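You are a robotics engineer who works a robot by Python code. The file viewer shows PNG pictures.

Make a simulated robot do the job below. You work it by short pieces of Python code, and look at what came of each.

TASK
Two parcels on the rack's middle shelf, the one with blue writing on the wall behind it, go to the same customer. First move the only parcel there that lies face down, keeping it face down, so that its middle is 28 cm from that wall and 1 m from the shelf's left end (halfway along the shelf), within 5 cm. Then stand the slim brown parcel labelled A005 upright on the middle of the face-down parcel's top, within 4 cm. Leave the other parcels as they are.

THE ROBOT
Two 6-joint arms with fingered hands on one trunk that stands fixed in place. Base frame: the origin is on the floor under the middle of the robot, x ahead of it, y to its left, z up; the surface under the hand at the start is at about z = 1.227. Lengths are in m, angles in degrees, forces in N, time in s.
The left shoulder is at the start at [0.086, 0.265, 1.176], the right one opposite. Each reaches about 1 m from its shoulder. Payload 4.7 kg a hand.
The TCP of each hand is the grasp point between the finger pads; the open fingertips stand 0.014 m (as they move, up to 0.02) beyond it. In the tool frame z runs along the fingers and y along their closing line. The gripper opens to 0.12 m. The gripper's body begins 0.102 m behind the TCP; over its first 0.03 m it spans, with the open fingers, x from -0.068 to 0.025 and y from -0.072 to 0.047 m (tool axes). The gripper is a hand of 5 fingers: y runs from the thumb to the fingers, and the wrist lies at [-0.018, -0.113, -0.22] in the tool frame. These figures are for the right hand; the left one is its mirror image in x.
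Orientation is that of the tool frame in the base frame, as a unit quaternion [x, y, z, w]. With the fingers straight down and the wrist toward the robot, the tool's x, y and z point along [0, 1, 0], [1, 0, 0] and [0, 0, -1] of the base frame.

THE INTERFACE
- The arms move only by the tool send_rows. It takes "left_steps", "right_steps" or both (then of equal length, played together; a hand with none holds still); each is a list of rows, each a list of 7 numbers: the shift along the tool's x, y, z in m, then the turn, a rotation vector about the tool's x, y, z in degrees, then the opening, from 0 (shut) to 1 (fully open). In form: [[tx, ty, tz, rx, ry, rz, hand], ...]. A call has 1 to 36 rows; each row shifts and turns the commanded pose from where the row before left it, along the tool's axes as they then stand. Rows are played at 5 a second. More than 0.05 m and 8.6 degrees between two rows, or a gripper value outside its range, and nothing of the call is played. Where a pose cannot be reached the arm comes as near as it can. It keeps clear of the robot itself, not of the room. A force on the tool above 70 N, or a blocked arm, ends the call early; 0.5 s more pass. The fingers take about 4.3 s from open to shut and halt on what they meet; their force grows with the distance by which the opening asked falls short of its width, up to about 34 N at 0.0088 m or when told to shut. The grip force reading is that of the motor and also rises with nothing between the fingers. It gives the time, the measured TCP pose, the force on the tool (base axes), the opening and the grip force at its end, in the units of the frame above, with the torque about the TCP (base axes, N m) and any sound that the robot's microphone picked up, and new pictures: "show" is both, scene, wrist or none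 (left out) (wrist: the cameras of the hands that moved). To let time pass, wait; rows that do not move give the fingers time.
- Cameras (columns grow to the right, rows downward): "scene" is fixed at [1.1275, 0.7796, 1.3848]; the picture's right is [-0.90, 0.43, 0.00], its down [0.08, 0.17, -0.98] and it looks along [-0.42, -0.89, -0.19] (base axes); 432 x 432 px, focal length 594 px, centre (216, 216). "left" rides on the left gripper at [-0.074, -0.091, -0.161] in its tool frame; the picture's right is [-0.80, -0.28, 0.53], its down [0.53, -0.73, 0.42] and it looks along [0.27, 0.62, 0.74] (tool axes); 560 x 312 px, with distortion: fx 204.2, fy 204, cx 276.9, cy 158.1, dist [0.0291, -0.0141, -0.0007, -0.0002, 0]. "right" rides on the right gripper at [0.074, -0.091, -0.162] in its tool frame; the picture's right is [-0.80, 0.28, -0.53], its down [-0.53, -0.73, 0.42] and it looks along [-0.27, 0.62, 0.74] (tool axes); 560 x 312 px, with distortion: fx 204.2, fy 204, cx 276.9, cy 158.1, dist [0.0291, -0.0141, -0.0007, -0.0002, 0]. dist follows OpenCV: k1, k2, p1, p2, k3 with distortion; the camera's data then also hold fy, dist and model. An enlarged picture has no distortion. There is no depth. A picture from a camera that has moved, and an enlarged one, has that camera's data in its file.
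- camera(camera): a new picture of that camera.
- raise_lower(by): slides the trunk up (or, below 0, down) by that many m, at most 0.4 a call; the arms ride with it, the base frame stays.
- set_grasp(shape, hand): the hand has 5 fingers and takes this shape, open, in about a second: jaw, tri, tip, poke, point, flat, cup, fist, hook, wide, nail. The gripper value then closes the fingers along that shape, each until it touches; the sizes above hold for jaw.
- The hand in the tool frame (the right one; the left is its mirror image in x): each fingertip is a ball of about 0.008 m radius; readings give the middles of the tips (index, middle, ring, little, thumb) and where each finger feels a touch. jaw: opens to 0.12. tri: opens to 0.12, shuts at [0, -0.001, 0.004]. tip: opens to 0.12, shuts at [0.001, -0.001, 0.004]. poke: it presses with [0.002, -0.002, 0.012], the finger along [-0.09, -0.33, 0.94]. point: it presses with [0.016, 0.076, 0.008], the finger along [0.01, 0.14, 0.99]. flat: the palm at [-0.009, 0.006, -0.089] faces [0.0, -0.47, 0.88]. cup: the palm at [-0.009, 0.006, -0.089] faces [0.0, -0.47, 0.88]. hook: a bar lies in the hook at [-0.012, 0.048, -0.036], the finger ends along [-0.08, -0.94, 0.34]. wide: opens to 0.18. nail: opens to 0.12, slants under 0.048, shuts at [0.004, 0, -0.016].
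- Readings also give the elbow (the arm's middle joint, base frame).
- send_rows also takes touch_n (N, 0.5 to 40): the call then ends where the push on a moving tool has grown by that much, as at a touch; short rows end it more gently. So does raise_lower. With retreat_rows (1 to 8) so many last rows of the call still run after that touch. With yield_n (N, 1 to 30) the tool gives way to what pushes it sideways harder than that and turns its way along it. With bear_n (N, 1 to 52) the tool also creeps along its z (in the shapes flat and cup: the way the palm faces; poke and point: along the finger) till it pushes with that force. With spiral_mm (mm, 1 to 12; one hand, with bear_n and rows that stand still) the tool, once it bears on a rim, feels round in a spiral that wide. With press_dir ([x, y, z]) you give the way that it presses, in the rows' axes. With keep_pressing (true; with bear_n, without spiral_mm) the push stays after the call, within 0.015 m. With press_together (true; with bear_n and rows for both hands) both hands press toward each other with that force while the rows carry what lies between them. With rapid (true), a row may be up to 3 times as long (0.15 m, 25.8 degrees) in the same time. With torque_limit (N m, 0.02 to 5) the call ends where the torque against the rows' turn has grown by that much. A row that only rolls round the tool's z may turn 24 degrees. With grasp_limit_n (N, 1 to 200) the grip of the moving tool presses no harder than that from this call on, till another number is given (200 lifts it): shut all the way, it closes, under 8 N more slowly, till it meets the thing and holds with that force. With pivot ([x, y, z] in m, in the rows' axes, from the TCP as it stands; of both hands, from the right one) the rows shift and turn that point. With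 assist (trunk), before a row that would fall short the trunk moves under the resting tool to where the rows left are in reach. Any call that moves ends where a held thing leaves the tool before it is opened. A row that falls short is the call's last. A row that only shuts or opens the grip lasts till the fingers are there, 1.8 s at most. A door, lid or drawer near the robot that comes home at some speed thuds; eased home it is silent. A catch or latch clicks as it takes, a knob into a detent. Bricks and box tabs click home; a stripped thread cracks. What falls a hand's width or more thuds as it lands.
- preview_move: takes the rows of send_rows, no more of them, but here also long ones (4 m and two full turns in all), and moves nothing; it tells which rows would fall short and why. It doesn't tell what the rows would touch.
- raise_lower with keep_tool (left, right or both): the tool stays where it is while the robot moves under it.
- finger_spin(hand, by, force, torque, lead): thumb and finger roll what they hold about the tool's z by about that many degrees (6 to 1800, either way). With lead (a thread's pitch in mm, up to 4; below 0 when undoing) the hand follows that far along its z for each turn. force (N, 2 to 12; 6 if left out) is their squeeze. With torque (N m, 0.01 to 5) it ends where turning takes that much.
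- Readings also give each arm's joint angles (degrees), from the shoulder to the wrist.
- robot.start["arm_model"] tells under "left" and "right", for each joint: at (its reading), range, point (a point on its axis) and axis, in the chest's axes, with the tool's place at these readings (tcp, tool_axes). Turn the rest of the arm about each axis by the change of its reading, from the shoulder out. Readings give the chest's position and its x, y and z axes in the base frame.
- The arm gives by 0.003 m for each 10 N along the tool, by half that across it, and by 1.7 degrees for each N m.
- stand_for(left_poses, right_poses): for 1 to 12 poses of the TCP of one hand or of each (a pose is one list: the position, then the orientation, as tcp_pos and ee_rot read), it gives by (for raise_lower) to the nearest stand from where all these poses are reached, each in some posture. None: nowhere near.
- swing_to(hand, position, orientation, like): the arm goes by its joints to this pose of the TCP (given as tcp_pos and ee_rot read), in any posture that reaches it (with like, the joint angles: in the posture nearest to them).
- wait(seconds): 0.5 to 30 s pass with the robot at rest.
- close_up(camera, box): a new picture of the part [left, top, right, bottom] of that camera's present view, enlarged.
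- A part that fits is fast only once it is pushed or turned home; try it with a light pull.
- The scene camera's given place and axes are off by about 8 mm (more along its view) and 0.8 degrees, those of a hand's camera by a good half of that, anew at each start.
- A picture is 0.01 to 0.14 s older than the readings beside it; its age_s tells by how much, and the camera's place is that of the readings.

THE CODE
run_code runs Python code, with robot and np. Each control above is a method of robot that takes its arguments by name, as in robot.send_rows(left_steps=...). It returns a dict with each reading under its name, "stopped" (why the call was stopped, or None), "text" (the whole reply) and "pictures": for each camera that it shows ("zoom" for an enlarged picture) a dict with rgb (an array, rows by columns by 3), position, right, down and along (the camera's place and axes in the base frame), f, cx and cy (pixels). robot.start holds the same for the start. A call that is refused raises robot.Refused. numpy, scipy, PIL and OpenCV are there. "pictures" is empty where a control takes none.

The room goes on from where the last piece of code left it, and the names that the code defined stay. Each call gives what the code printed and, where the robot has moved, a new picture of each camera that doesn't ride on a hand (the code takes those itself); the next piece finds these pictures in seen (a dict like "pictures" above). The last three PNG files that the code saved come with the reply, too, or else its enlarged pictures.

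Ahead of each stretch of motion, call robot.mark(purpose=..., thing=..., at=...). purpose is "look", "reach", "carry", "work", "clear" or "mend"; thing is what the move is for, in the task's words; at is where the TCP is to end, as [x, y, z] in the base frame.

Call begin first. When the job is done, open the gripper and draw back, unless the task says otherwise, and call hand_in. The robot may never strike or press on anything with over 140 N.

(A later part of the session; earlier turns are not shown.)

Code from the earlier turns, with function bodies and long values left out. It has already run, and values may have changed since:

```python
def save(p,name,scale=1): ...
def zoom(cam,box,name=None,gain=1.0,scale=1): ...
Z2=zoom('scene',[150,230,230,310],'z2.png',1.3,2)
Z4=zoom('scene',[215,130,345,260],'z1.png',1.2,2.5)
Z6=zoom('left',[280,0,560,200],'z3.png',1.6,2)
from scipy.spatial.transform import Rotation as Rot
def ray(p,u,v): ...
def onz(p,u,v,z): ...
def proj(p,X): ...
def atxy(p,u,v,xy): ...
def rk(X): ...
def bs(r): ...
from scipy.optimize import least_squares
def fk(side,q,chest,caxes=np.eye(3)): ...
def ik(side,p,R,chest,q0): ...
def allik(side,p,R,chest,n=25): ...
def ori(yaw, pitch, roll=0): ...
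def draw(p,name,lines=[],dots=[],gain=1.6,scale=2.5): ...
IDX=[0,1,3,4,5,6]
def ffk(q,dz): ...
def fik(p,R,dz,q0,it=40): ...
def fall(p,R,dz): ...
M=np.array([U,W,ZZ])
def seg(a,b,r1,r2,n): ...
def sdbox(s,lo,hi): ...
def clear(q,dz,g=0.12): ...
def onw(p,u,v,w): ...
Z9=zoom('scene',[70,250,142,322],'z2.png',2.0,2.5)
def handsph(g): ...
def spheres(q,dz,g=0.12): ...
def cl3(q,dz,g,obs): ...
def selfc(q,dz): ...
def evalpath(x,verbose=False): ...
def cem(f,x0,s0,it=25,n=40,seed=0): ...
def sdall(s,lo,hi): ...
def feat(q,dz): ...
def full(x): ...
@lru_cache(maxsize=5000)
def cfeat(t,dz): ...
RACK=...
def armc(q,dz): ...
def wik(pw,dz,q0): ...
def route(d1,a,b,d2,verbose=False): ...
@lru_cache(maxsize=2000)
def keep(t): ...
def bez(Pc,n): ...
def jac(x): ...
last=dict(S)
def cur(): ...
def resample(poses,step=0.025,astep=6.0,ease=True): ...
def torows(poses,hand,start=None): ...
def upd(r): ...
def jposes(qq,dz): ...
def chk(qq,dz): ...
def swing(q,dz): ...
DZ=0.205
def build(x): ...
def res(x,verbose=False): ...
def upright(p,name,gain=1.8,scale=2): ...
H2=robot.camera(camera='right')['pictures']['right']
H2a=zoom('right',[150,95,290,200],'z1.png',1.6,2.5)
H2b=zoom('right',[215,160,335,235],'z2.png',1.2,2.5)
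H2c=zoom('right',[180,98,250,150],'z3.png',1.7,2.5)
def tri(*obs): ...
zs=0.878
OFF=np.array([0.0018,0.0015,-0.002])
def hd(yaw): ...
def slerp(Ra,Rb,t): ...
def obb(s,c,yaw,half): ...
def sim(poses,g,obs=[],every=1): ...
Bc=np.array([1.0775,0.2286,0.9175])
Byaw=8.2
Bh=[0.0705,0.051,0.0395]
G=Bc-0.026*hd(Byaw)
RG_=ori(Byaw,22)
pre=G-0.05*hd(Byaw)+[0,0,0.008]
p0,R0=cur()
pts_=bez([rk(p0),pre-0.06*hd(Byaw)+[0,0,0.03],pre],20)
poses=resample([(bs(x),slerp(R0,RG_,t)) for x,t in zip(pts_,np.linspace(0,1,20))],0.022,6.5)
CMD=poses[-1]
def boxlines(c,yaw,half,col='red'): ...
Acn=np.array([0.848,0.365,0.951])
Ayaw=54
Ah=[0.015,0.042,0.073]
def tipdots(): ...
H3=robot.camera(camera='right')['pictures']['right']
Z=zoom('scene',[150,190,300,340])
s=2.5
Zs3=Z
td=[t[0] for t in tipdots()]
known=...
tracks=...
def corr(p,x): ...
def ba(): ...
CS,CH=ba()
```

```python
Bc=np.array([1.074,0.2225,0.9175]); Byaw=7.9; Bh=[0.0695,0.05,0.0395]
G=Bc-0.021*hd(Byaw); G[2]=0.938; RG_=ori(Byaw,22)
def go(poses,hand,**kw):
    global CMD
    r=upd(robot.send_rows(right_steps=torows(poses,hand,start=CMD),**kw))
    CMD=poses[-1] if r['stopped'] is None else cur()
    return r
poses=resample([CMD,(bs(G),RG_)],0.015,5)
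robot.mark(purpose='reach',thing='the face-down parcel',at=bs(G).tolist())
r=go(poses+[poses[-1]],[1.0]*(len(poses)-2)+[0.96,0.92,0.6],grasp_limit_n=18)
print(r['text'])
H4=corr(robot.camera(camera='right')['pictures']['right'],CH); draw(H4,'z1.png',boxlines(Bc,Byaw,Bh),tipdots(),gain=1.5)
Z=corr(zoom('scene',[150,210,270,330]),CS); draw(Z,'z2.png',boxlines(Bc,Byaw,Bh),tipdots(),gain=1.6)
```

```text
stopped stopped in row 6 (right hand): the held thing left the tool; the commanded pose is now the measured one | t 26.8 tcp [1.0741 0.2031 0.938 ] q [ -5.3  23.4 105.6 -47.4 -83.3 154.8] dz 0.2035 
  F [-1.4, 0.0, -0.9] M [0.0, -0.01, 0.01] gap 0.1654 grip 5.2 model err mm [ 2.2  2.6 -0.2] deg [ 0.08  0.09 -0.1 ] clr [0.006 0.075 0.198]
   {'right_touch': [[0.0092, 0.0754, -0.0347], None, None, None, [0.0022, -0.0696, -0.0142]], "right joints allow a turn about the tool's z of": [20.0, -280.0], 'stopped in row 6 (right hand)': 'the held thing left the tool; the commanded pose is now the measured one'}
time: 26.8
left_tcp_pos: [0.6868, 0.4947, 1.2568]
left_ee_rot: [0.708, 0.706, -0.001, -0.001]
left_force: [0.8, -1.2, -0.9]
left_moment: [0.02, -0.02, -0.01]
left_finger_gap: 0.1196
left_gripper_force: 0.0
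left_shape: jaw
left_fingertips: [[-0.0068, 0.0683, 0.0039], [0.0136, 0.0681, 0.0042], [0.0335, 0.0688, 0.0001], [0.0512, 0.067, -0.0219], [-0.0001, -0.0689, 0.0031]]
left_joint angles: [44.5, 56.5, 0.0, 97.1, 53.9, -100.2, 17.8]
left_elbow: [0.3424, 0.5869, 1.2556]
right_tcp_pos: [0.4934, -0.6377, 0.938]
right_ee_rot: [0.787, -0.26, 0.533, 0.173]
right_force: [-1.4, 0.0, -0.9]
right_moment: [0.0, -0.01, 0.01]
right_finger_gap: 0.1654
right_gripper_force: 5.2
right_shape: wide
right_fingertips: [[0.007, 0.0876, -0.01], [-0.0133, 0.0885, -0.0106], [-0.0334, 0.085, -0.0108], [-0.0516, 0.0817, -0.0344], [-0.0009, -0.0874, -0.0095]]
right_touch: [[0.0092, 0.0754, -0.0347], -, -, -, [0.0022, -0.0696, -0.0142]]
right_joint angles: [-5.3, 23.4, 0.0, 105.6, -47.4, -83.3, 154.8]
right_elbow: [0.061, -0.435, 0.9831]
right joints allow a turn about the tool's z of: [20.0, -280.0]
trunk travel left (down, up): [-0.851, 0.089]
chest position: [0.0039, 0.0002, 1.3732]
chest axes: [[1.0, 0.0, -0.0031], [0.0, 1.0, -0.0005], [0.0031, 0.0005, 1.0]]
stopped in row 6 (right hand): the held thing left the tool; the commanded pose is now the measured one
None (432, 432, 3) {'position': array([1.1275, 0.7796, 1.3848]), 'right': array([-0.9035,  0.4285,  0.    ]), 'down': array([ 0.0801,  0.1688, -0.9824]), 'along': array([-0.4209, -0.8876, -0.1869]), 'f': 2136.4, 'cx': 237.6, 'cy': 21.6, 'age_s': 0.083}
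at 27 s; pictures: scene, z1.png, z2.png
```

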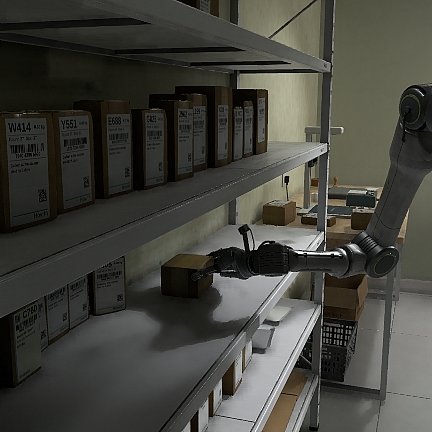

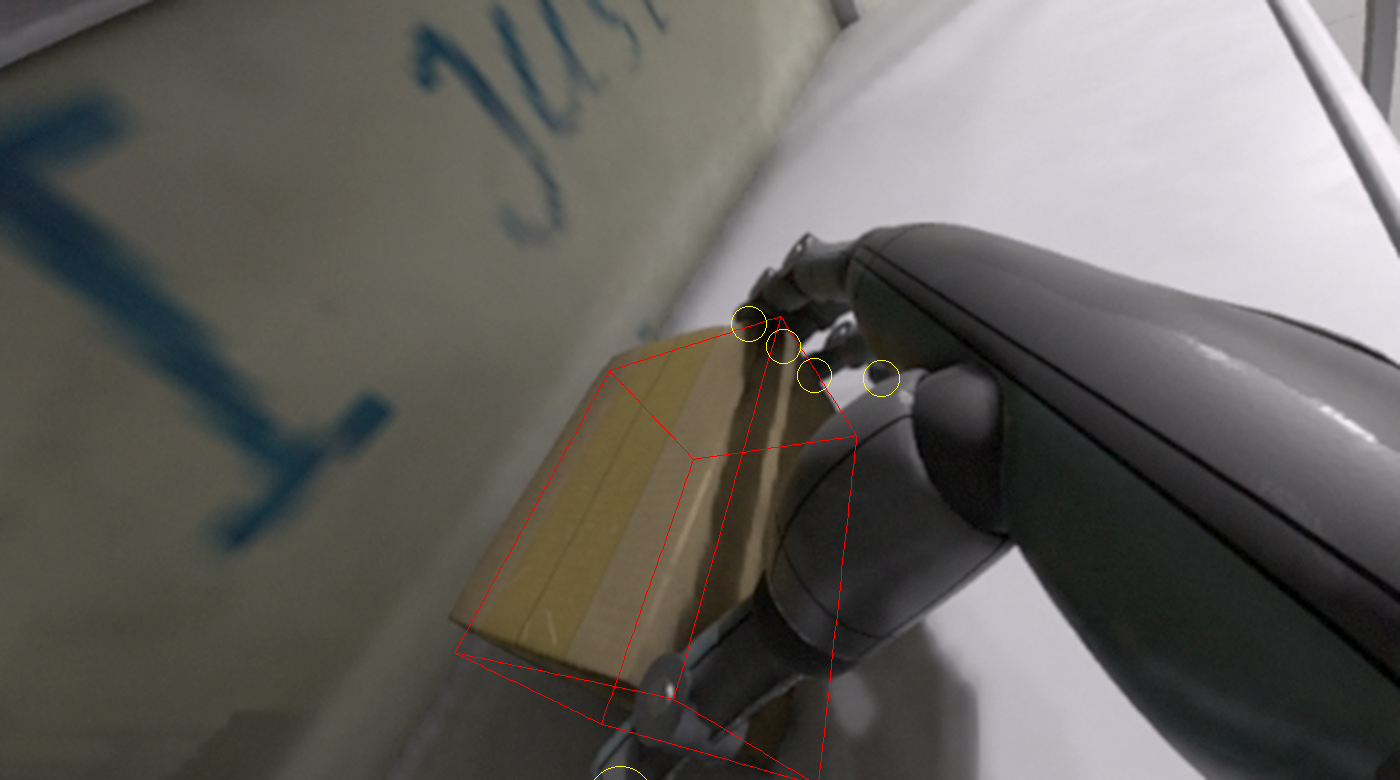

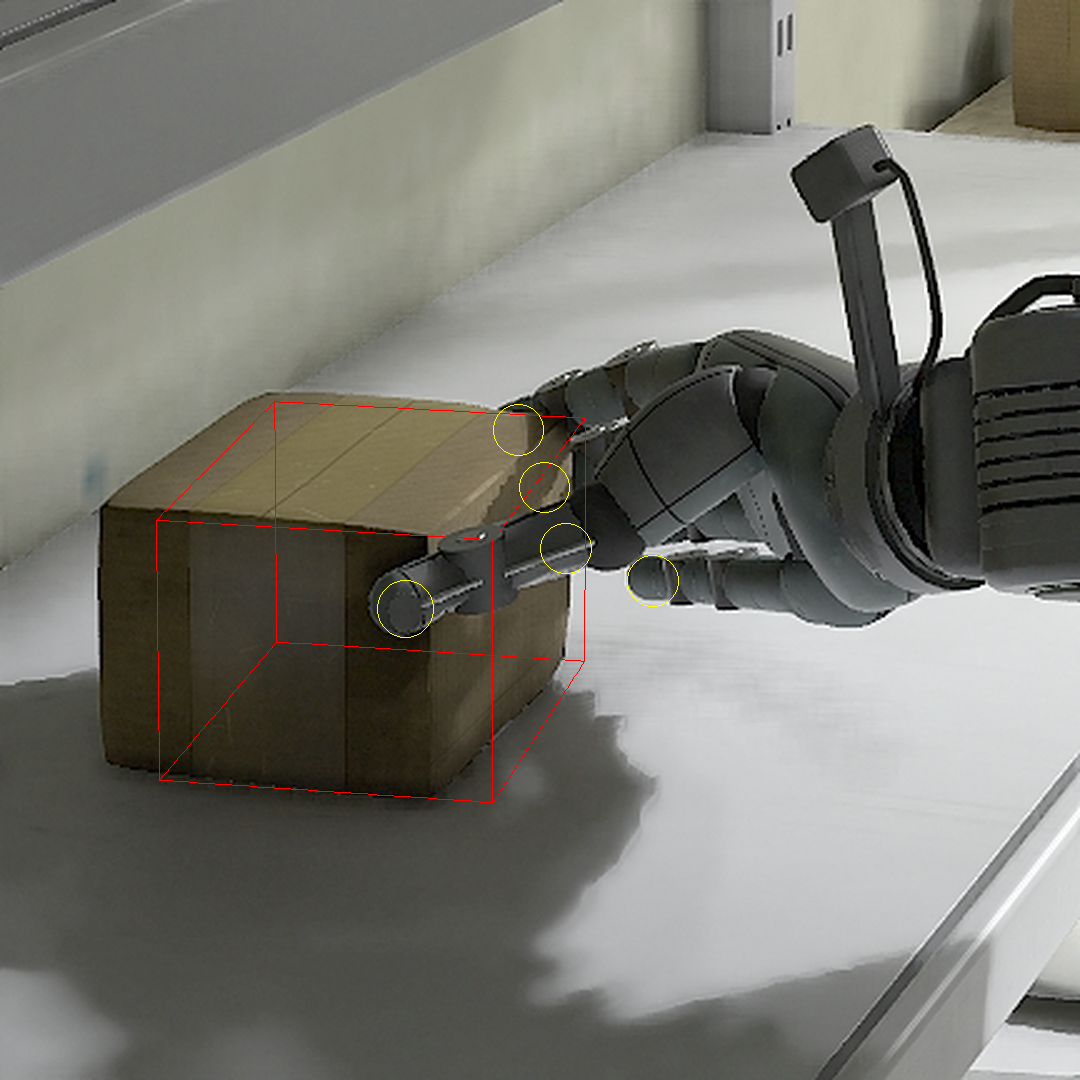

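```python
Zs4=Z
print('FLb',rk(onz(Zs4,432/s,796/s,zs)),'BLb',rk(onz(Zs4,105/s,763/s,zs)),'FRb',rk(onz(Zs4,565/s,665/s,zs)))
print('BLt',tri((H4,451/s,616/s),(Zs4,102/s,506/s)),'BRt',tri((H4,613/s,359/s),(Zs4,270/s,393/s)))
Bc=np.array([1.079,0.232,0.9175]); Byaw=0
qq=np.array([-15,45,0,95,-30,-30,140.])
for yaw in [70,80,90]:
  for pit in [30,40,50]:
    for roll in [0,-10]:
      R=ori(yaw,pit,roll); st=f'{yaw} {pit} {roll} '
      for c in [[1.095,0.232,0.94],[1.0,0.13,0.95]]:
        q,e=fik(bs(c),R,DZ,qq,80); st+=f'{q[IDX].round(0)} e{e:.2f} {np.round(feat(q,DZ)[:2],3)} | '
      print(st)
```

```text
FLb [1.0112 0.1821 0.878 ] BLb [1.0071 0.2839 0.878 ] FRb [1.1433 0.187  0.878 ]
BLt (array([1.0079, 0.2838, 0.9559]), [0.0008, 0.0008]) BRt (array([1.1462, 0.2874, 0.9564]), [0.0003, 0.0003])
70 30 0 [-22.  57.  96.  -9. -14. 141.] e0.00 [0.014 0.075] | [-23.  44. 116.  -8. -33. 126.] e0.00 [0.024 0.101] | 
70 30 -10 [-22.  55.  93. -44.  -8. 166.] e0.00 [0.025 0.087] | [-24.  43. 113. -17. -25. 126.] e0.00 [0.035 0.104] | 
70 40 0 [-21.  60. 100.  10. -25. 120.] e0.00 [0.023 0.045] | [-21.  46. 120.   2. -46. 115.] e0.00 [0.032 0.067] | 
70 40 -10 [-22.  59.  97.   1. -17. 120.] e0.00 [0.032 0.056] | [-22.  46. 118.  -3. -37. 110.] e0.00 [0.042 0.081] | 
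70 50 0 [-19.  62. 103.  19. -37. 109.] e0.00 [0.03  0.021] | [-17.  47. 123.   7. -59. 106.] e0.00 [0.035 0.037] | 
70 50 -10 [-21.  62. 101.  15. -28. 103.] e0.00 [0.038 0.029] | [-19.  48. 121.   5. -50. 100.] e0.00 [0.047 0.049] | 
80 30 0 [-21.  59.  89.  90.  -3.  41.] e0.00 [0.014 0.06 ] | [-24.  49. 111.   5. -21. 116.] e0.00 [0.024 0.094] | 
80 30 -10 [-20.  57.  85.  -3.   8. 124.] e0.00 [0.025 0.072] | [-24.  48. 108.  -4. -12. 116.] e0.00 [0.035 0.098] | 
80 40 0 [-21.  62.  94.  38. -14.  89.] e0.00 [0.022 0.032] | [-22.  52. 116.  12. -34. 107.] e0.00 [0.032 0.06 ] | 
80 40 -10 [-21.  61.  91.  62.  -6.  57.] e0.00 [0.032 0.042] | [-23.  51. 113.   9. -25. 100.] e0.00 [0.042 0.075] | 
80 50 0 [-20.  64.  98.  34. -26.  90.] e0.00 [0.03  0.009] | [-19.  53. 119.  16. -48.  99.] e0.00 [0.035 0.031] | 
80 50 -10 [-20.  64.  95.  39. -18.  77.] e0.00 [0.038 0.016] | [-20.  53. 117.  15. -38.  92.] e0.00 [0.047 0.043] | 
90 30 0 [-18.  60.  81. -37.  17. 164.] e0.00 [0.014 0.048] | [-23.  53. 106.  43. -11.  78.] e0.00 [0.024 0.088] | 
90 30 -10 [-17.  58.  77. -20.  23. 138.] e0.00 [0.025 0.061] | [-23.  52. 102.  91.  -5.  21.] e0.00 [0.035 0.097] | 
90 40 0 [-19.  63.  87. 100. -14.  24.] e0.00 [0.023 0.02 ] | [-22.  56. 111.  31. -24.  88.] e0.00 [0.032 0.059] | 
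90 40 -10 [-18.  62.  83. -47.  16. 163.] e0.00 [0.032 0.031] | [-22.  55. 108.  39. -15.  71.] e0.00 [0.042 0.07 ] | 
90 50 0 [-19.  66.  92.  65. -21.  56.] e0.00 [ 0.03  -0.003] | [-19.  57. 115.  29. -38.  87.] e0.00 [0.035 0.03 ] | 
90 50 -10 [-19.  65.  89.  88. -16.  24.] e0.00 [0.038 0.005] | [-21.  57. 112.  32. -28.  75.] e0.00 [0.047 0.042] |
at 27 s; pictures: none, as the robot has not moved
```

```python
from scipy.interpolate import PchipInterpolator
Bc=np.array([1.0785,0.235,0.9175]); Byaw=1.7
def spline(keys,n=60):
    # keys: rows of u,w,z,yaw,pitch
    K=np.array(keys,float); d=np.r_[0,np.cumsum(np.sqrt((np.diff(K[:,:3],axis=0)**2).sum(1)+(np.diff(K[:,3:5],axis=0)**2).sum(1)*0.003**2))]
    f=PchipInterpolator(d,K); return [(bs(k[:3]),ori(k[3],k[4])) for k in f(np.linspace(0,d[-1],n))]
CMD=cur(); c=rk(CMD[0])
G=np.array([1.079,0.235,0.945])
keys=[[*c,8,22],[1.077,0.197,0.972,10,24],[1.083,0.212,1.0,35,34],[1.084,0.228,1.0,62,40],[1.085,0.234,0.978,76,42],[*G,78,42]]
poses=resample([CMD]+spline(keys)[1:],0.014,6.5); n=len(poses)
hand=np.interp(np.arange(n),[0,n-8,n-1],[1,1,0.76])
sim(poses,hand*0.18,[(Bc,Byaw,Bh)])
print(robot.preview_move(right_steps=torows(poses,hand,start=CMD))['text'])
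```

```text
0 [1.075 0.202 0.945] [ -5.  24. 107. -47. -85. 153.]  shelf 0.013 beam 0.089 wall 0.179 [0.008]
1 [1.076 0.199 0.958] [ -5.  25. 110. -45. -87. 151.]  shelf 0.027 beam 0.074 wall 0.181 [0.011]
2 [1.077 0.197 0.972] [ -6.  27. 113. -42. -88. 149.]  shelf 0.042 beam 0.058 wall 0.181 [0.015]
3 [1.079 0.199 0.985] [ -7.  31. 116. -35. -88. 146.]  shelf 0.056 beam 0.043 wall 0.170 [0.019]
4 [1.081 0.203 0.992] [-10.  36. 119. -28. -86. 144.]  shelf 0.066 beam 0.030 wall 0.157 [0.021]
5 [1.082 0.207 0.997] [-12.  42. 120. -21. -82. 143.]  shelf 0.072 beam 0.021 wall 0.144 [0.023]
6 [1.083 0.211 1.   ] [-14.  47. 120. -15. -77. 143.]  shelf 0.077 beam 0.015 wall 0.131 [0.022]
7 [1.083 0.214 1.   ] [-16.  52. 120. -10. -71. 143.]  shelf 0.078 beam 0.011 wall 0.119 [0.02]
8 [1.083 0.218 1.   ] [-18.  56. 118.  -5. -64. 142.]  shelf 0.080 beam 0.009 wall 0.108 [0.017]
9 [1.084 0.222 1.   ] [-20.  60. 116.  -1. -56. 140.]  shelf 0.081 beam 0.007 wall 0.097 [0.013]
10 [1.084 0.226 1.   ] [-22.  64. 114.   2. -47. 138.]  shelf 0.082 beam 0.005 wall 0.092 [0.01]
11 [1.084 0.229 0.999] [-23.  67. 111.   6. -39. 134.]  shelf 0.082 beam -0.005 wall 0.085 [0.015]
12 [1.085 0.232 0.992] [-23.  68. 107.  12. -30. 126.]  shelf 0.076 beam -0.013 wall 0.084 [0.011]
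13 [1.085 0.234 0.979] [-23.  68. 102.  21. -23. 114.]  shelf 0.063 beam -0.007 wall 0.080 [0.013]
14 [1.083 0.235 0.965] [-21.  65. 100.  25. -21. 106.]  shelf 0.050 beam 0.007 wall 0.084 [0.006]
15 [1.08  0.235 0.952] [-20.  63.  98.  28. -21. 101.]  shelf 0.036 beam 0.021 wall 0.088 [0.003]
16 [1.079 0.235 0.945] [-20.  62.  97.  29. -20.  99.]  shelf 0.029 beam 0.028 wall 0.088 [0.002]
every row is in reach
right fingertips at the last pose, as now bent (base frame): [[0.559, -0.738, 0.957], [0.548, -0.748, 0.942], [0.534, -0.752, 0.928], [0.508, -0.766, 0.929], [0.459, -0.595, 0.951]]
at 27 s; pictures: scene
```

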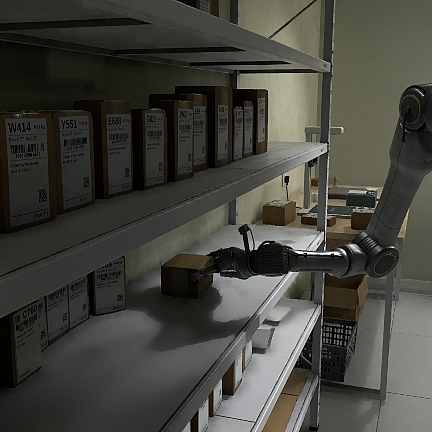

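```python
def pose6(k): return (bs(k[:3]),ori(k[3],k[4],k[5]))
def clr_all(p,R,q,g,obs):
    q,e=fik(p-OFF,R,DZ,q); h,a=spheres(q,DZ,g); sp=np.r_[h,a]; sp[:,:3]+=M@OFF
    return q,e,sdbox(sp,*RACK[0]).min(),min(sdbox(sp,*RACK[1]).min(),sdbox(sp,*RACK[2]).min()),sdbox(sp,*RACK[5]).min(),min([obb(sp,*o).min() for o in obs]+[1])
K0=np.array([*c,8,22,0]); KG=np.array([1.078,0.234,0.945,77,40,0]); SC=np.array([1,1,1,300,300,300.])
q00=np.array(last['right_joint angles'])
def res(x):
    Ks=np.array(bez([K0,*(x.reshape(-1,6)*SC),KG],16)); q=q00; r=[]
    for i,k in enumerate(Ks):
        q,e,sh,be,wa,ob=clr_all(*pose6(k),q,0.18,[(Bc,Byaw,Bh)])
        r+=[4*max(0,0.033-be),4*max(0,0.016-ob),0.005*max(0,q[5]+19)]
    return np.r_[r,(np.diff(Ks,axis=0)/SC).ravel()]
def jac(x):
    r0=res(x); return np.array([(res(x+0.002*e)-r0)/0.002 for e in np.eye(len(x))]).T
x0=(np.array([[1.08,0.2,0.99,20,22,-3],[1.08,0.24,1.0,65,30,-3]])/SC).ravel()
so=least_squares(res,x0,jac=jac,max_nfev=30); print(so.cost,so.x.reshape(-1,6)*SC)
poses=resample([CMD]+[pose6(k) for k in bez([K0,*(so.x.reshape(-1,6)*SC),KG],60)[1:]],0.014,6.0); n=len(poses)
hand=np.interp(np.arange(n),[0,n-3,n-1],[1,1,0.9])
sim(poses,hand*0.18,[(Bc,Byaw,Bh)])
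print(robot.preview_move(right_steps=torows(poses,hand,start=CMD))['text'])
```

```text
0.004081476408266566 [[ 1.0929  0.1785  0.9913 36.2614 27.7266 -7.294 ]
 [ 1.1151  0.2702  0.9841 53.9778 32.5037 -5.6649]]
0 [1.076 0.201 0.943] [ -7.  24. 108. -46. -82. 153.]  shelf 0.013 beam 0.090 wall 0.175 [0.01]
1 [1.08  0.199 0.952] [-10.  27. 111. -42. -78. 150.]  shelf 0.025 beam 0.079 wall 0.168 [0.015]
2 [1.084 0.199 0.96 ] [-12.  31. 113. -37. -75. 148.]  shelf 0.035 beam 0.070 wall 0.158 [0.017]
3 [1.087 0.202 0.966] [-15.  36. 115. -33. -70. 147.]  shelf 0.044 beam 0.062 wall 0.146 [0.018]
4 [1.091 0.207 0.971] [-17.  41. 115. -28. -65. 147.]  shelf 0.051 beam 0.057 wall 0.133 [0.018]
5 [1.094 0.214 0.975] [-19.  46. 114. -24. -59. 147.]  shelf 0.055 beam 0.053 wall 0.119 [0.018]
6 [1.097 0.222 0.976] [-21.  50. 113. -20. -53. 148.]  shelf 0.058 beam 0.052 wall 0.104 [0.015]
7 [1.098 0.23  0.975] [-22.  55. 110. -16. -45. 147.]  shelf 0.058 beam 0.049 wall 0.090 [0.018]
8 [1.098 0.237 0.972] [-22.  58. 107. -12. -38. 144.]  shelf 0.055 beam 0.048 wall 0.077 [0.02]
9 [1.095 0.242 0.966] [-22.  60. 104.  -6. -30. 138.]  shelf 0.049 beam 0.045 wall 0.068 [0.02]
10 [1.09  0.242 0.959] [-22.  61. 100.   4. -24. 128.]  shelf 0.042 beam 0.038 wall 0.065 [0.019]
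11 [1.082 0.238 0.949] [-20.  61.  98.  18. -20. 112.]  shelf 0.032 beam 0.036 wall 0.072 [0.01]
12 [1.078 0.234 0.945] [-20.  61.  97.  25. -19. 103.]  shelf 0.027 beam 0.035 wall 0.080 [0.004]
every row is in reach
right fingertips at the last pose, as now bent (base frame): [[0.557, -0.738, 0.957], [0.546, -0.747, 0.942], [0.533, -0.75, 0.927], [0.506, -0.764, 0.927], [0.46, -0.593, 0.951]]
at 27 s; pictures: scene
```

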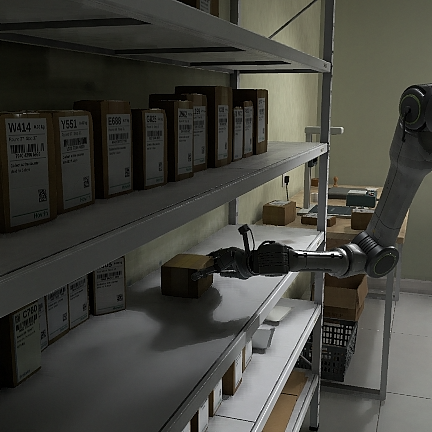

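```python
robot.mark(purpose='mend',thing='the face-down parcel',at=poses[-1][0].tolist())
r=go([CMD]+poses,1.0)
def look(boxes,sbox=[140,190,300,350],g=1.5):
    L=sum([boxlines(*b) for b in boxes],[])
    H=corr(robot.camera(camera='right')['pictures']['right'],CH); draw(H,'z1.png',L,tipdots(),gain=g)
    Z=corr(robot.close_up(camera='scene',box=sbox)['pictures']['zoom'],CS); draw(Z,'z2.png',L,tipdots(),gain=1.6)
    return H,Z
H5,Zs5=look([(Bc,Byaw,Bh)])
```

```text
stopped None | t 31.7 tcp [1.0781 0.2344 0.9435] q [-20.   61.2  97.4  25.5 -19.3 103.2] dz 0.2047 
  F [0.8, -0.5, 0.2] M [0.0, 0.0, 0.02] gap 0.1789 grip 0.1 model err mm [ 1.6  0.1 -3.4] deg [ 0.06  0.19 -0.1 ] clr [0.029 0.034 0.399]
   {"right joints allow a turn about the tool's z of": [150.0, -10.0]}
at 32 s; pictures: scene, z1.png, z2.png
```

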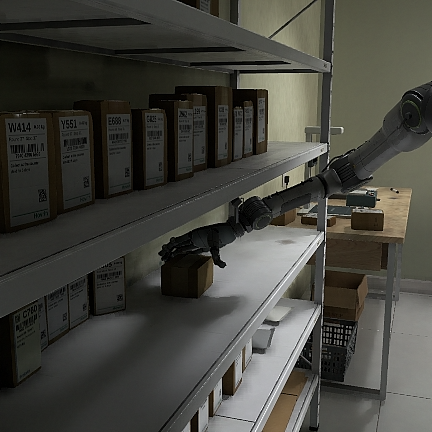

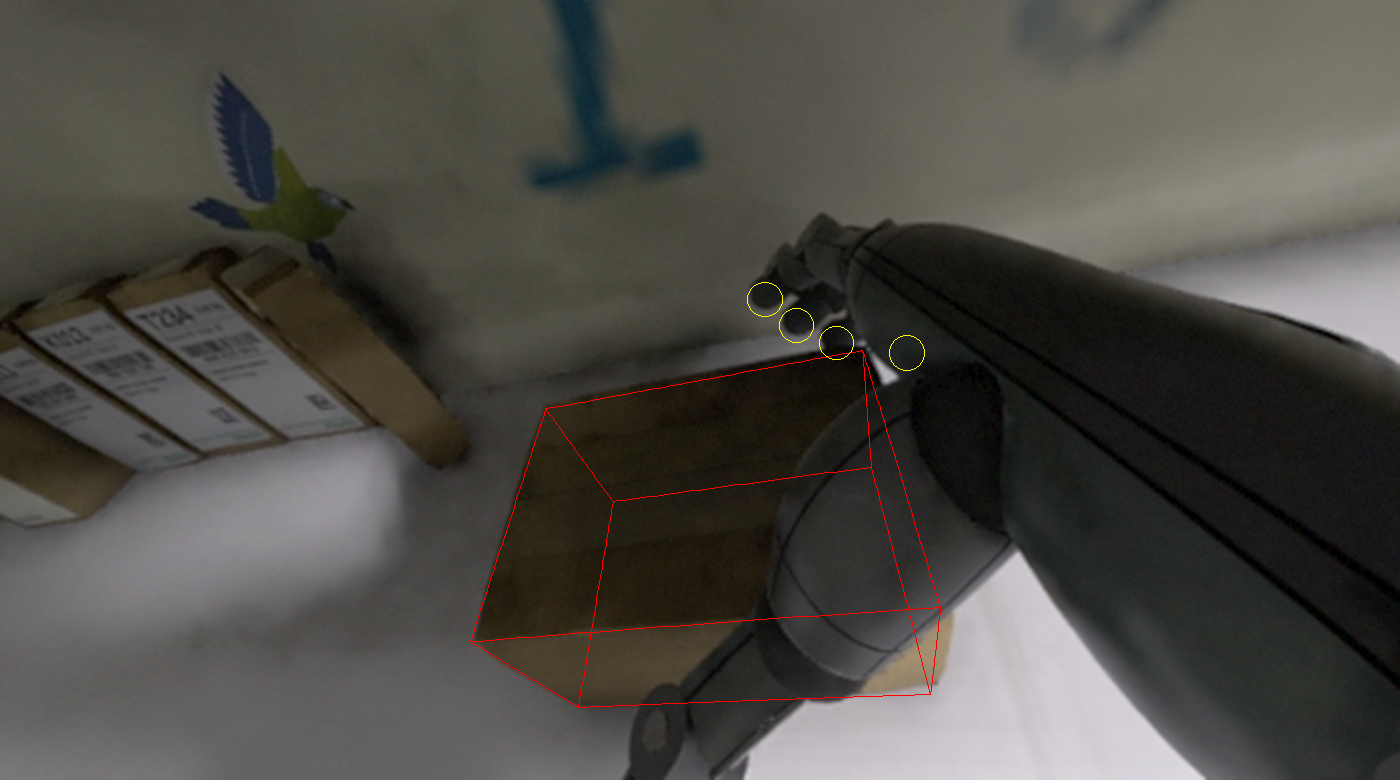

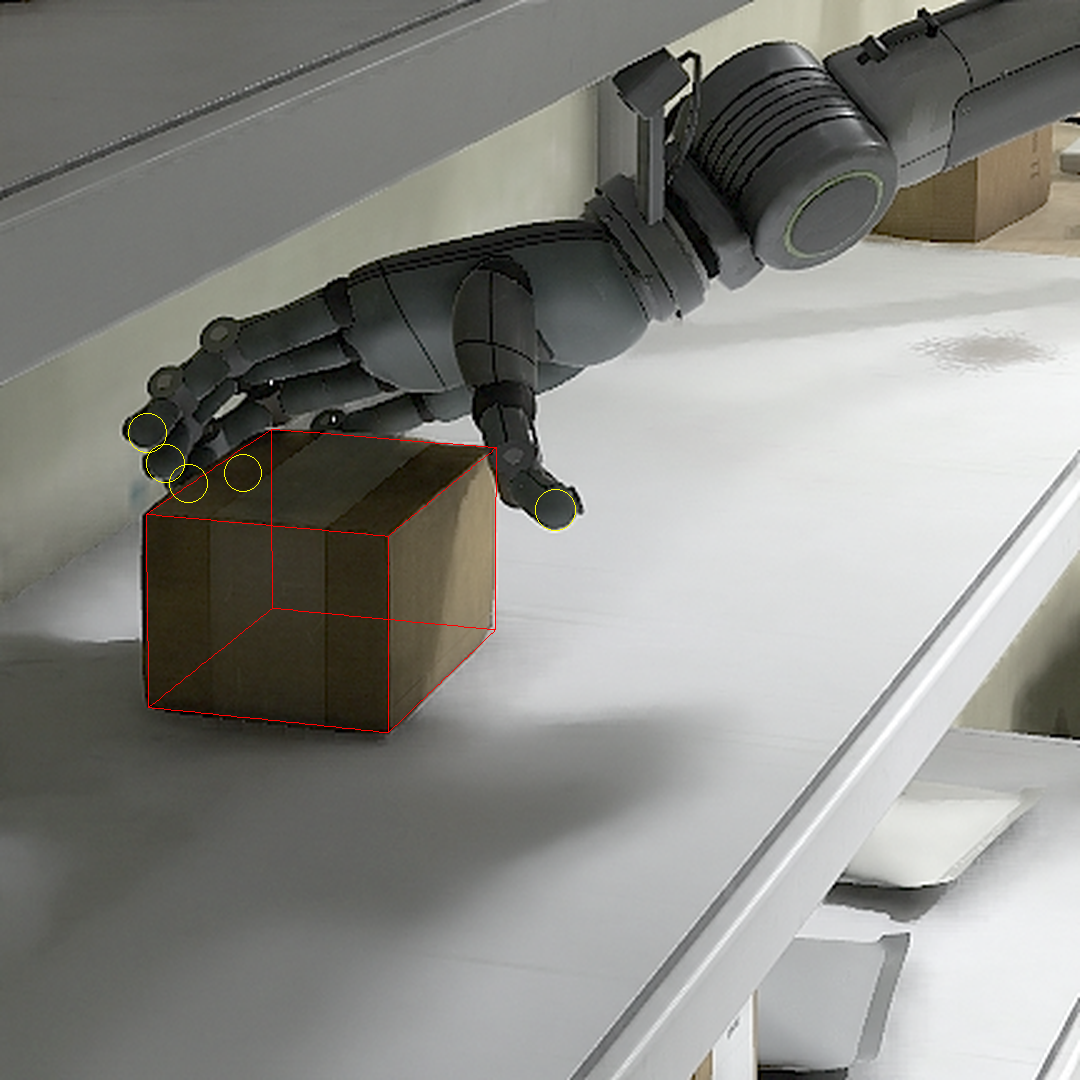

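```python
H5a=corr(zoom('right',[60,20,220,200],'z3.png',2.0,2.5),CH)
robot.mark(purpose='reach',thing='the face-down parcel',at=CMD[0].tolist())
r=go([CMD]*2,[0.65,0.45],grasp_limit_n=14)
print(last['right_fingertips'])
H6,Zs6=look([(Bc,Byaw,Bh)])
```

```text
z3.png (312, 560, 3) {'position': array([ 0.3999, -0.627 ,  1.1062]), 'right': array([-0.6289, -0.7261, -0.2781]), 'down': array([-0.4074,  0.6124, -0.6775]), 'along': array([ 0.6622, -0.3128, -0.681 ]), 'f': 357.0, 'cx': 510.2, 'cy': 238.5, 'age_s': 0.085}
stopped None | t 34.1 tcp [1.0772 0.2357 0.9453] q [-20.   61.2  97.5  25.2 -19.4 103.5] dz 0.2048 
  F [-1.7, 1.0, 2.4] M [-0.07, 0.01, -0.01] gap 0.1096 grip 14.5 model err mm [ 3.1 -0.4 -2. ] deg [0.05 0.2  0.05] clr [0.03  0.034 0.399]
   {'left_mean force': [-0.02, -0.11, -0.01], 'right_mean force': [-0.23, 0.05, 0.49], 'right_touch': [[0.005, 0.0522, -0.0143], None, None, [-0.0497, 0.0635, -0.0267], [0.0001, -0.0539, -0.0188]], "right joints allow a turn about the tool's z of": [150.0, -10.0]}
[[0.0074, 0.0617, 0.0057], [-0.0127, 0.0589, 0.0055], [-0.033, 0.08, -0.0068], [-0.0515, 0.0698, -0.0239], [0.0002, -0.0659, 0.003]]
at 34 s; pictures: scene, z3.png, z1.png, z2.png
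```

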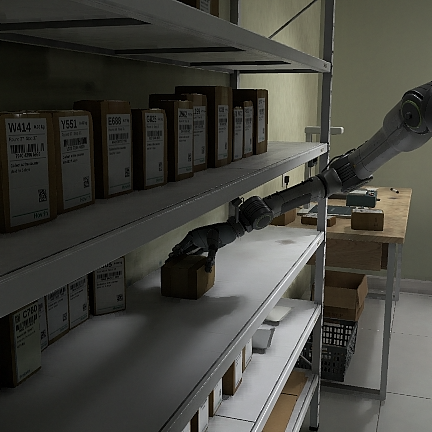

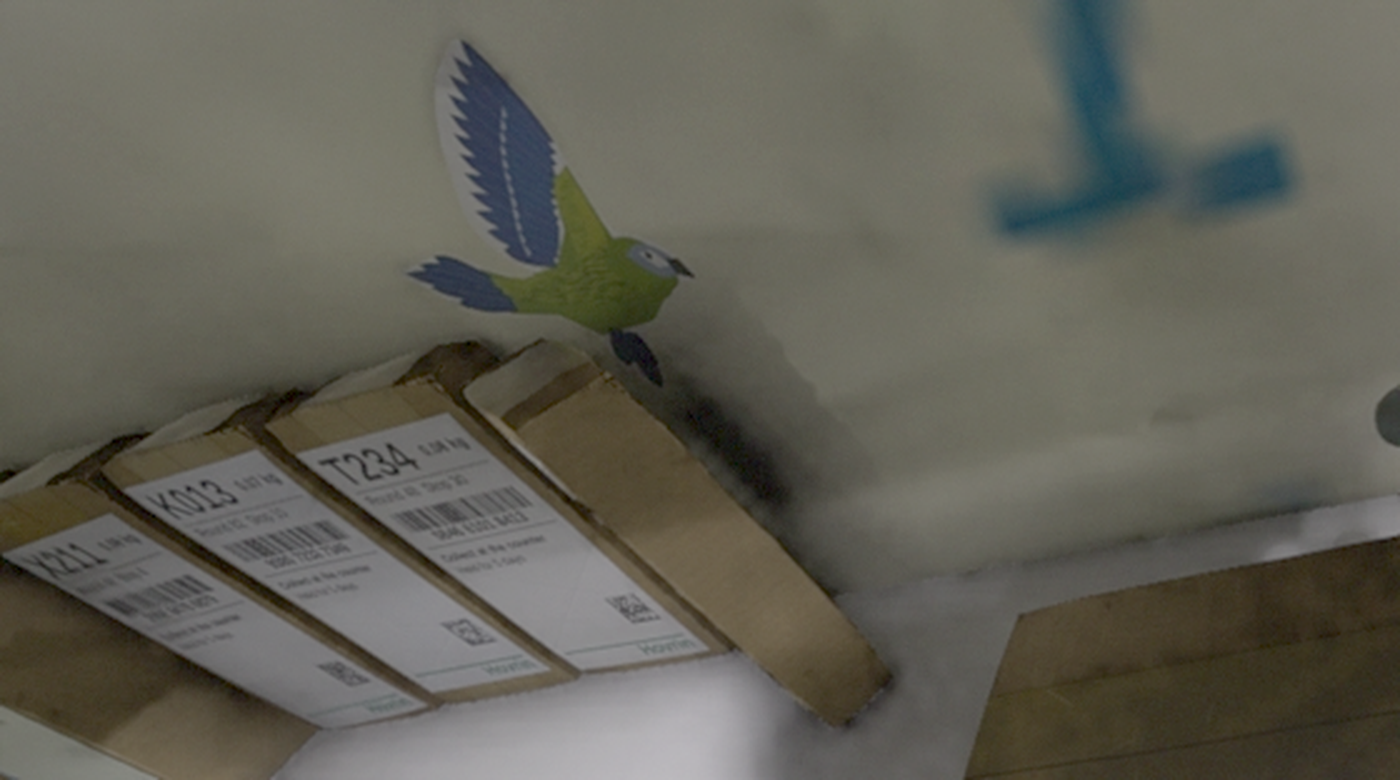

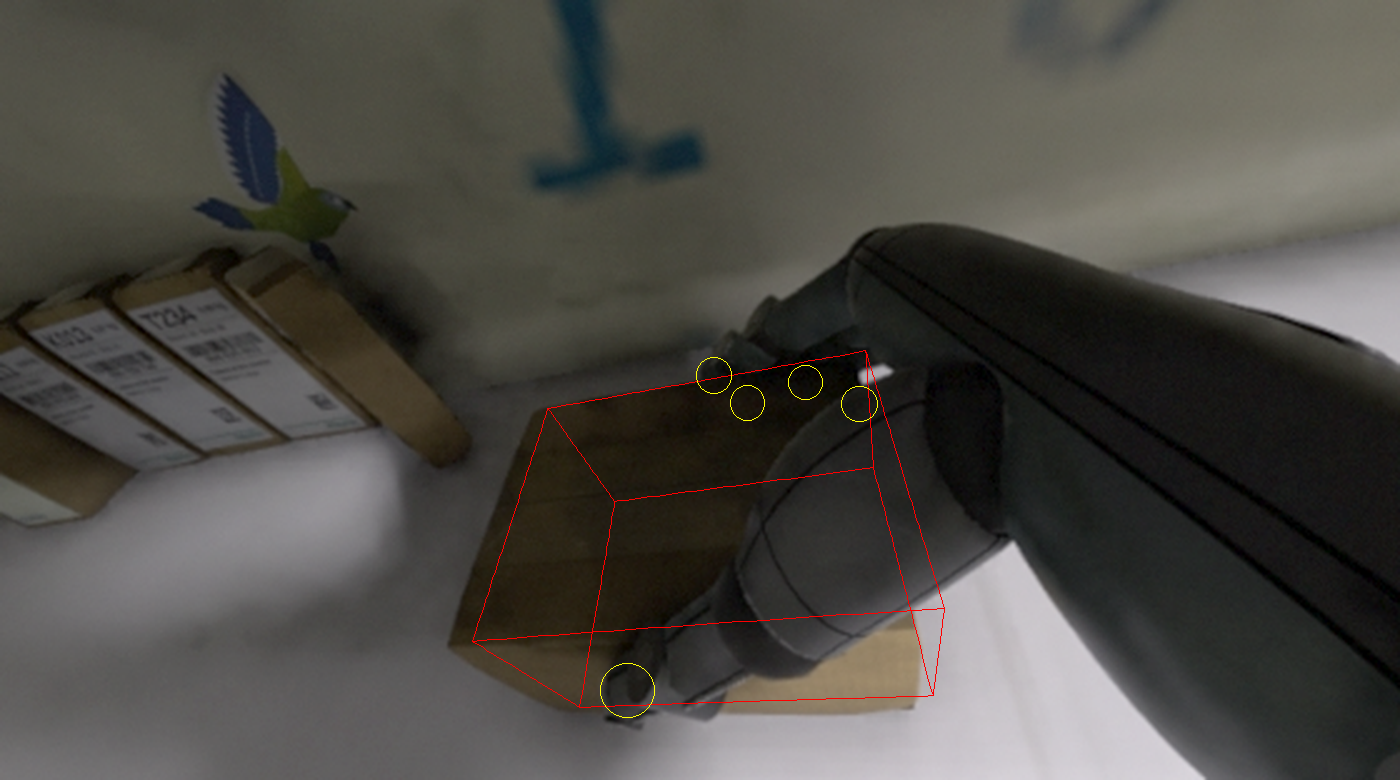

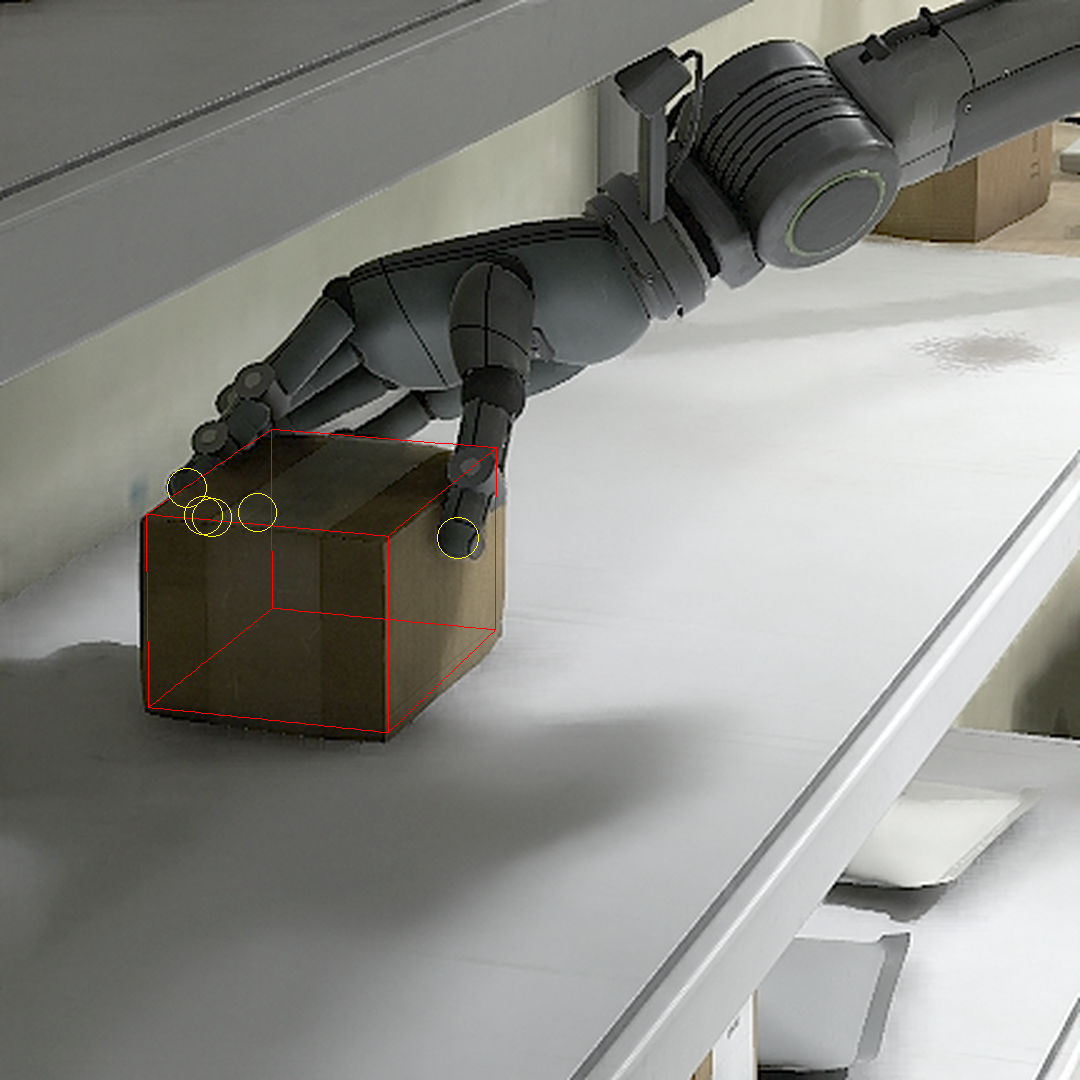

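```python
H2cc=corr(H2c,CH); H2ac=corr(H2a,CH)
print('beak',tri((H2cc,912/s,480/s),(H5a,694/s,277/s)),'wing',tri((H2cc,824/s,46/s),(H5a,462/s,41/s)),'tail',tri((H2cc,346/s,313/s),(H5a,407/s,273/s)))
print('AFb',tri((H2ac,696/s,713/s),(H5a,843/s,727/s),(corr(Z9,CS),836/s,893/s)),'ARb',rk(onz(H5a,891/s,680/s,zs)),rk(onz(H2ac,763/s,690/s,zs)),'AFb',rk(onz(H5a,843/s,727/s,zs)))
print('ARt',tri((H2cc,862/s,530/s),(H5a,606/s,372/s)),'AFt',tri((H2cc,724/s,544/s),(H5a,515/s,431/s)),'ALt',tri((H2cc,421/s,504/s),(H5a,466/s,388/s)))
FL=rk(onz(H6,449/s,644/s,0.957)); BL=rk(onz(H6,535/s,411/s,0.957)); FR=rk(onz(H6,915/s,708/s,zs)); FLb=rk(onz(H6,562/s,709/s,zs))
print(FL,BL,FLb,FR,rk(onz(Zs6,386/s,741/s,zs)),rk(onz(Zs6,143/s,712/s,zs)),rk(onz(Zs6,503/s,633/s,zs)))
print('ends', rk(onz(corr(Z4,CS),845/s,825/s,zs)), rk(onz(Z6,422/2,52/2,zs)))
```

```text
beak (array([0.8836, 0.4043, 1.0228]), [0.0007, 0.0007]) wing (array([0.8715, 0.4031, 1.0989]), [0.0006, 0.0006]) tail (array([0.7825, 0.4059, 1.0503]), [0.0, 0.0])
AFb (array([0.8739, 0.3227, 0.8773]), [0.0015, 0.0014, 0.0008]) ARb [0.889  0.3438 0.878 ] [0.8909 0.342  0.878 ] AFb [0.8761 0.3227 0.878 ]
ARt (array([0.8881, 0.3459, 1.0215]), [0.0009, 0.0009]) AFt (array([0.872 , 0.3228, 1.0215]), [0.0004, 0.0004]) ALt (array([0.8069, 0.3704, 1.0205]), [0.0, 0.0])
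[1.0021 0.1825 0.957 ] [1.001  0.2827 0.957 ] [1.0024 0.1824 0.878 ] [1.1426 0.1833 0.878 ] [1.0006 0.1804 0.878 ] [1.0013 0.2828 0.878 ] [1.1459 0.1827 0.878 ]
ends [1.9741 0.0304 0.878 ] [-0.0188  0.086   0.878 ]
at 34 s; pictures: none, as the robot has not moved
```

```python
RACK[5]=([-1,0.405,0],[3,0.6,3]); RLO=np.array([b[0] for b in RACK]);RHI=np.array([b[1] for b in RACK])
Bc=np.array([1.072,0.2325,0.9175]); Byaw=0.5; Bt=np.array([0.981,0.127,0.9175])
c=rk(CMD[0]); e=c+Bt-Bc; up=np.array([0,0,0.007])
poses=resample([(bs(x),CMD[1]) for x in bez([c,c+up,e+up,e],40)],0.014,5)
sim(poses,0.11,every=3)
robot.mark(purpose='carry',thing='the face-down parcel',at=poses[-1][0].tolist())
r=go(poses,0.45)
H7,Zs7=look([(Bt,Byaw,Bh)],[160,200,320,360])
```

```text
0 [1.074 0.23  0.947] [-20.  61.  99.  24. -20. 105.]  shelf 0.030 beam 0.035 wall 0.101 []
3 [1.049 0.201 0.95 ] [-21.  59. 105.  16. -26. 110.]  shelf 0.032 beam 0.046 wall 0.130 []
6 [1.024 0.172 0.95 ] [-21.  56. 111.  12. -31. 111.]  shelf 0.033 beam 0.051 wall 0.159 []
9 [0.999 0.142 0.949] [-21.  51. 115.  10. -37. 109.]  shelf 0.031 beam 0.048 wall 0.188 []
11 [0.987 0.128 0.945] [-20.  48. 117.   9. -39. 108.]  shelf 0.027 beam 0.052 wall 0.202 []
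stopped None | t 37.1 tcp [0.9879 0.1292 0.9478] q [-20.6  48.7 117.5   9.  -39.1 107.9] dz 0.2048 
  F [-0.4, -2.9, 5.5] M [0.01, 0.12, 0.06] gap 0.109 grip 13.9 model err mm [ 2.9  0.9 -1. ] deg [ 0.12  0.04 -0.1 ] clr [0.031 0.063 0.323]
   {'right_touch': [[0.0074, 0.0503, -0.0045], [-0.0142, 0.0533, 0.0038], [-0.0327, 0.0614, -0.0405], [-0.0499, 0.0623, -0.0261], [-0.0023, -0.0528, -0.0168]], "right joints allow a turn about the tool's z of": [100.0, -30.0]}
at 37 s; pictures: scene, z1.png, z2.png
```

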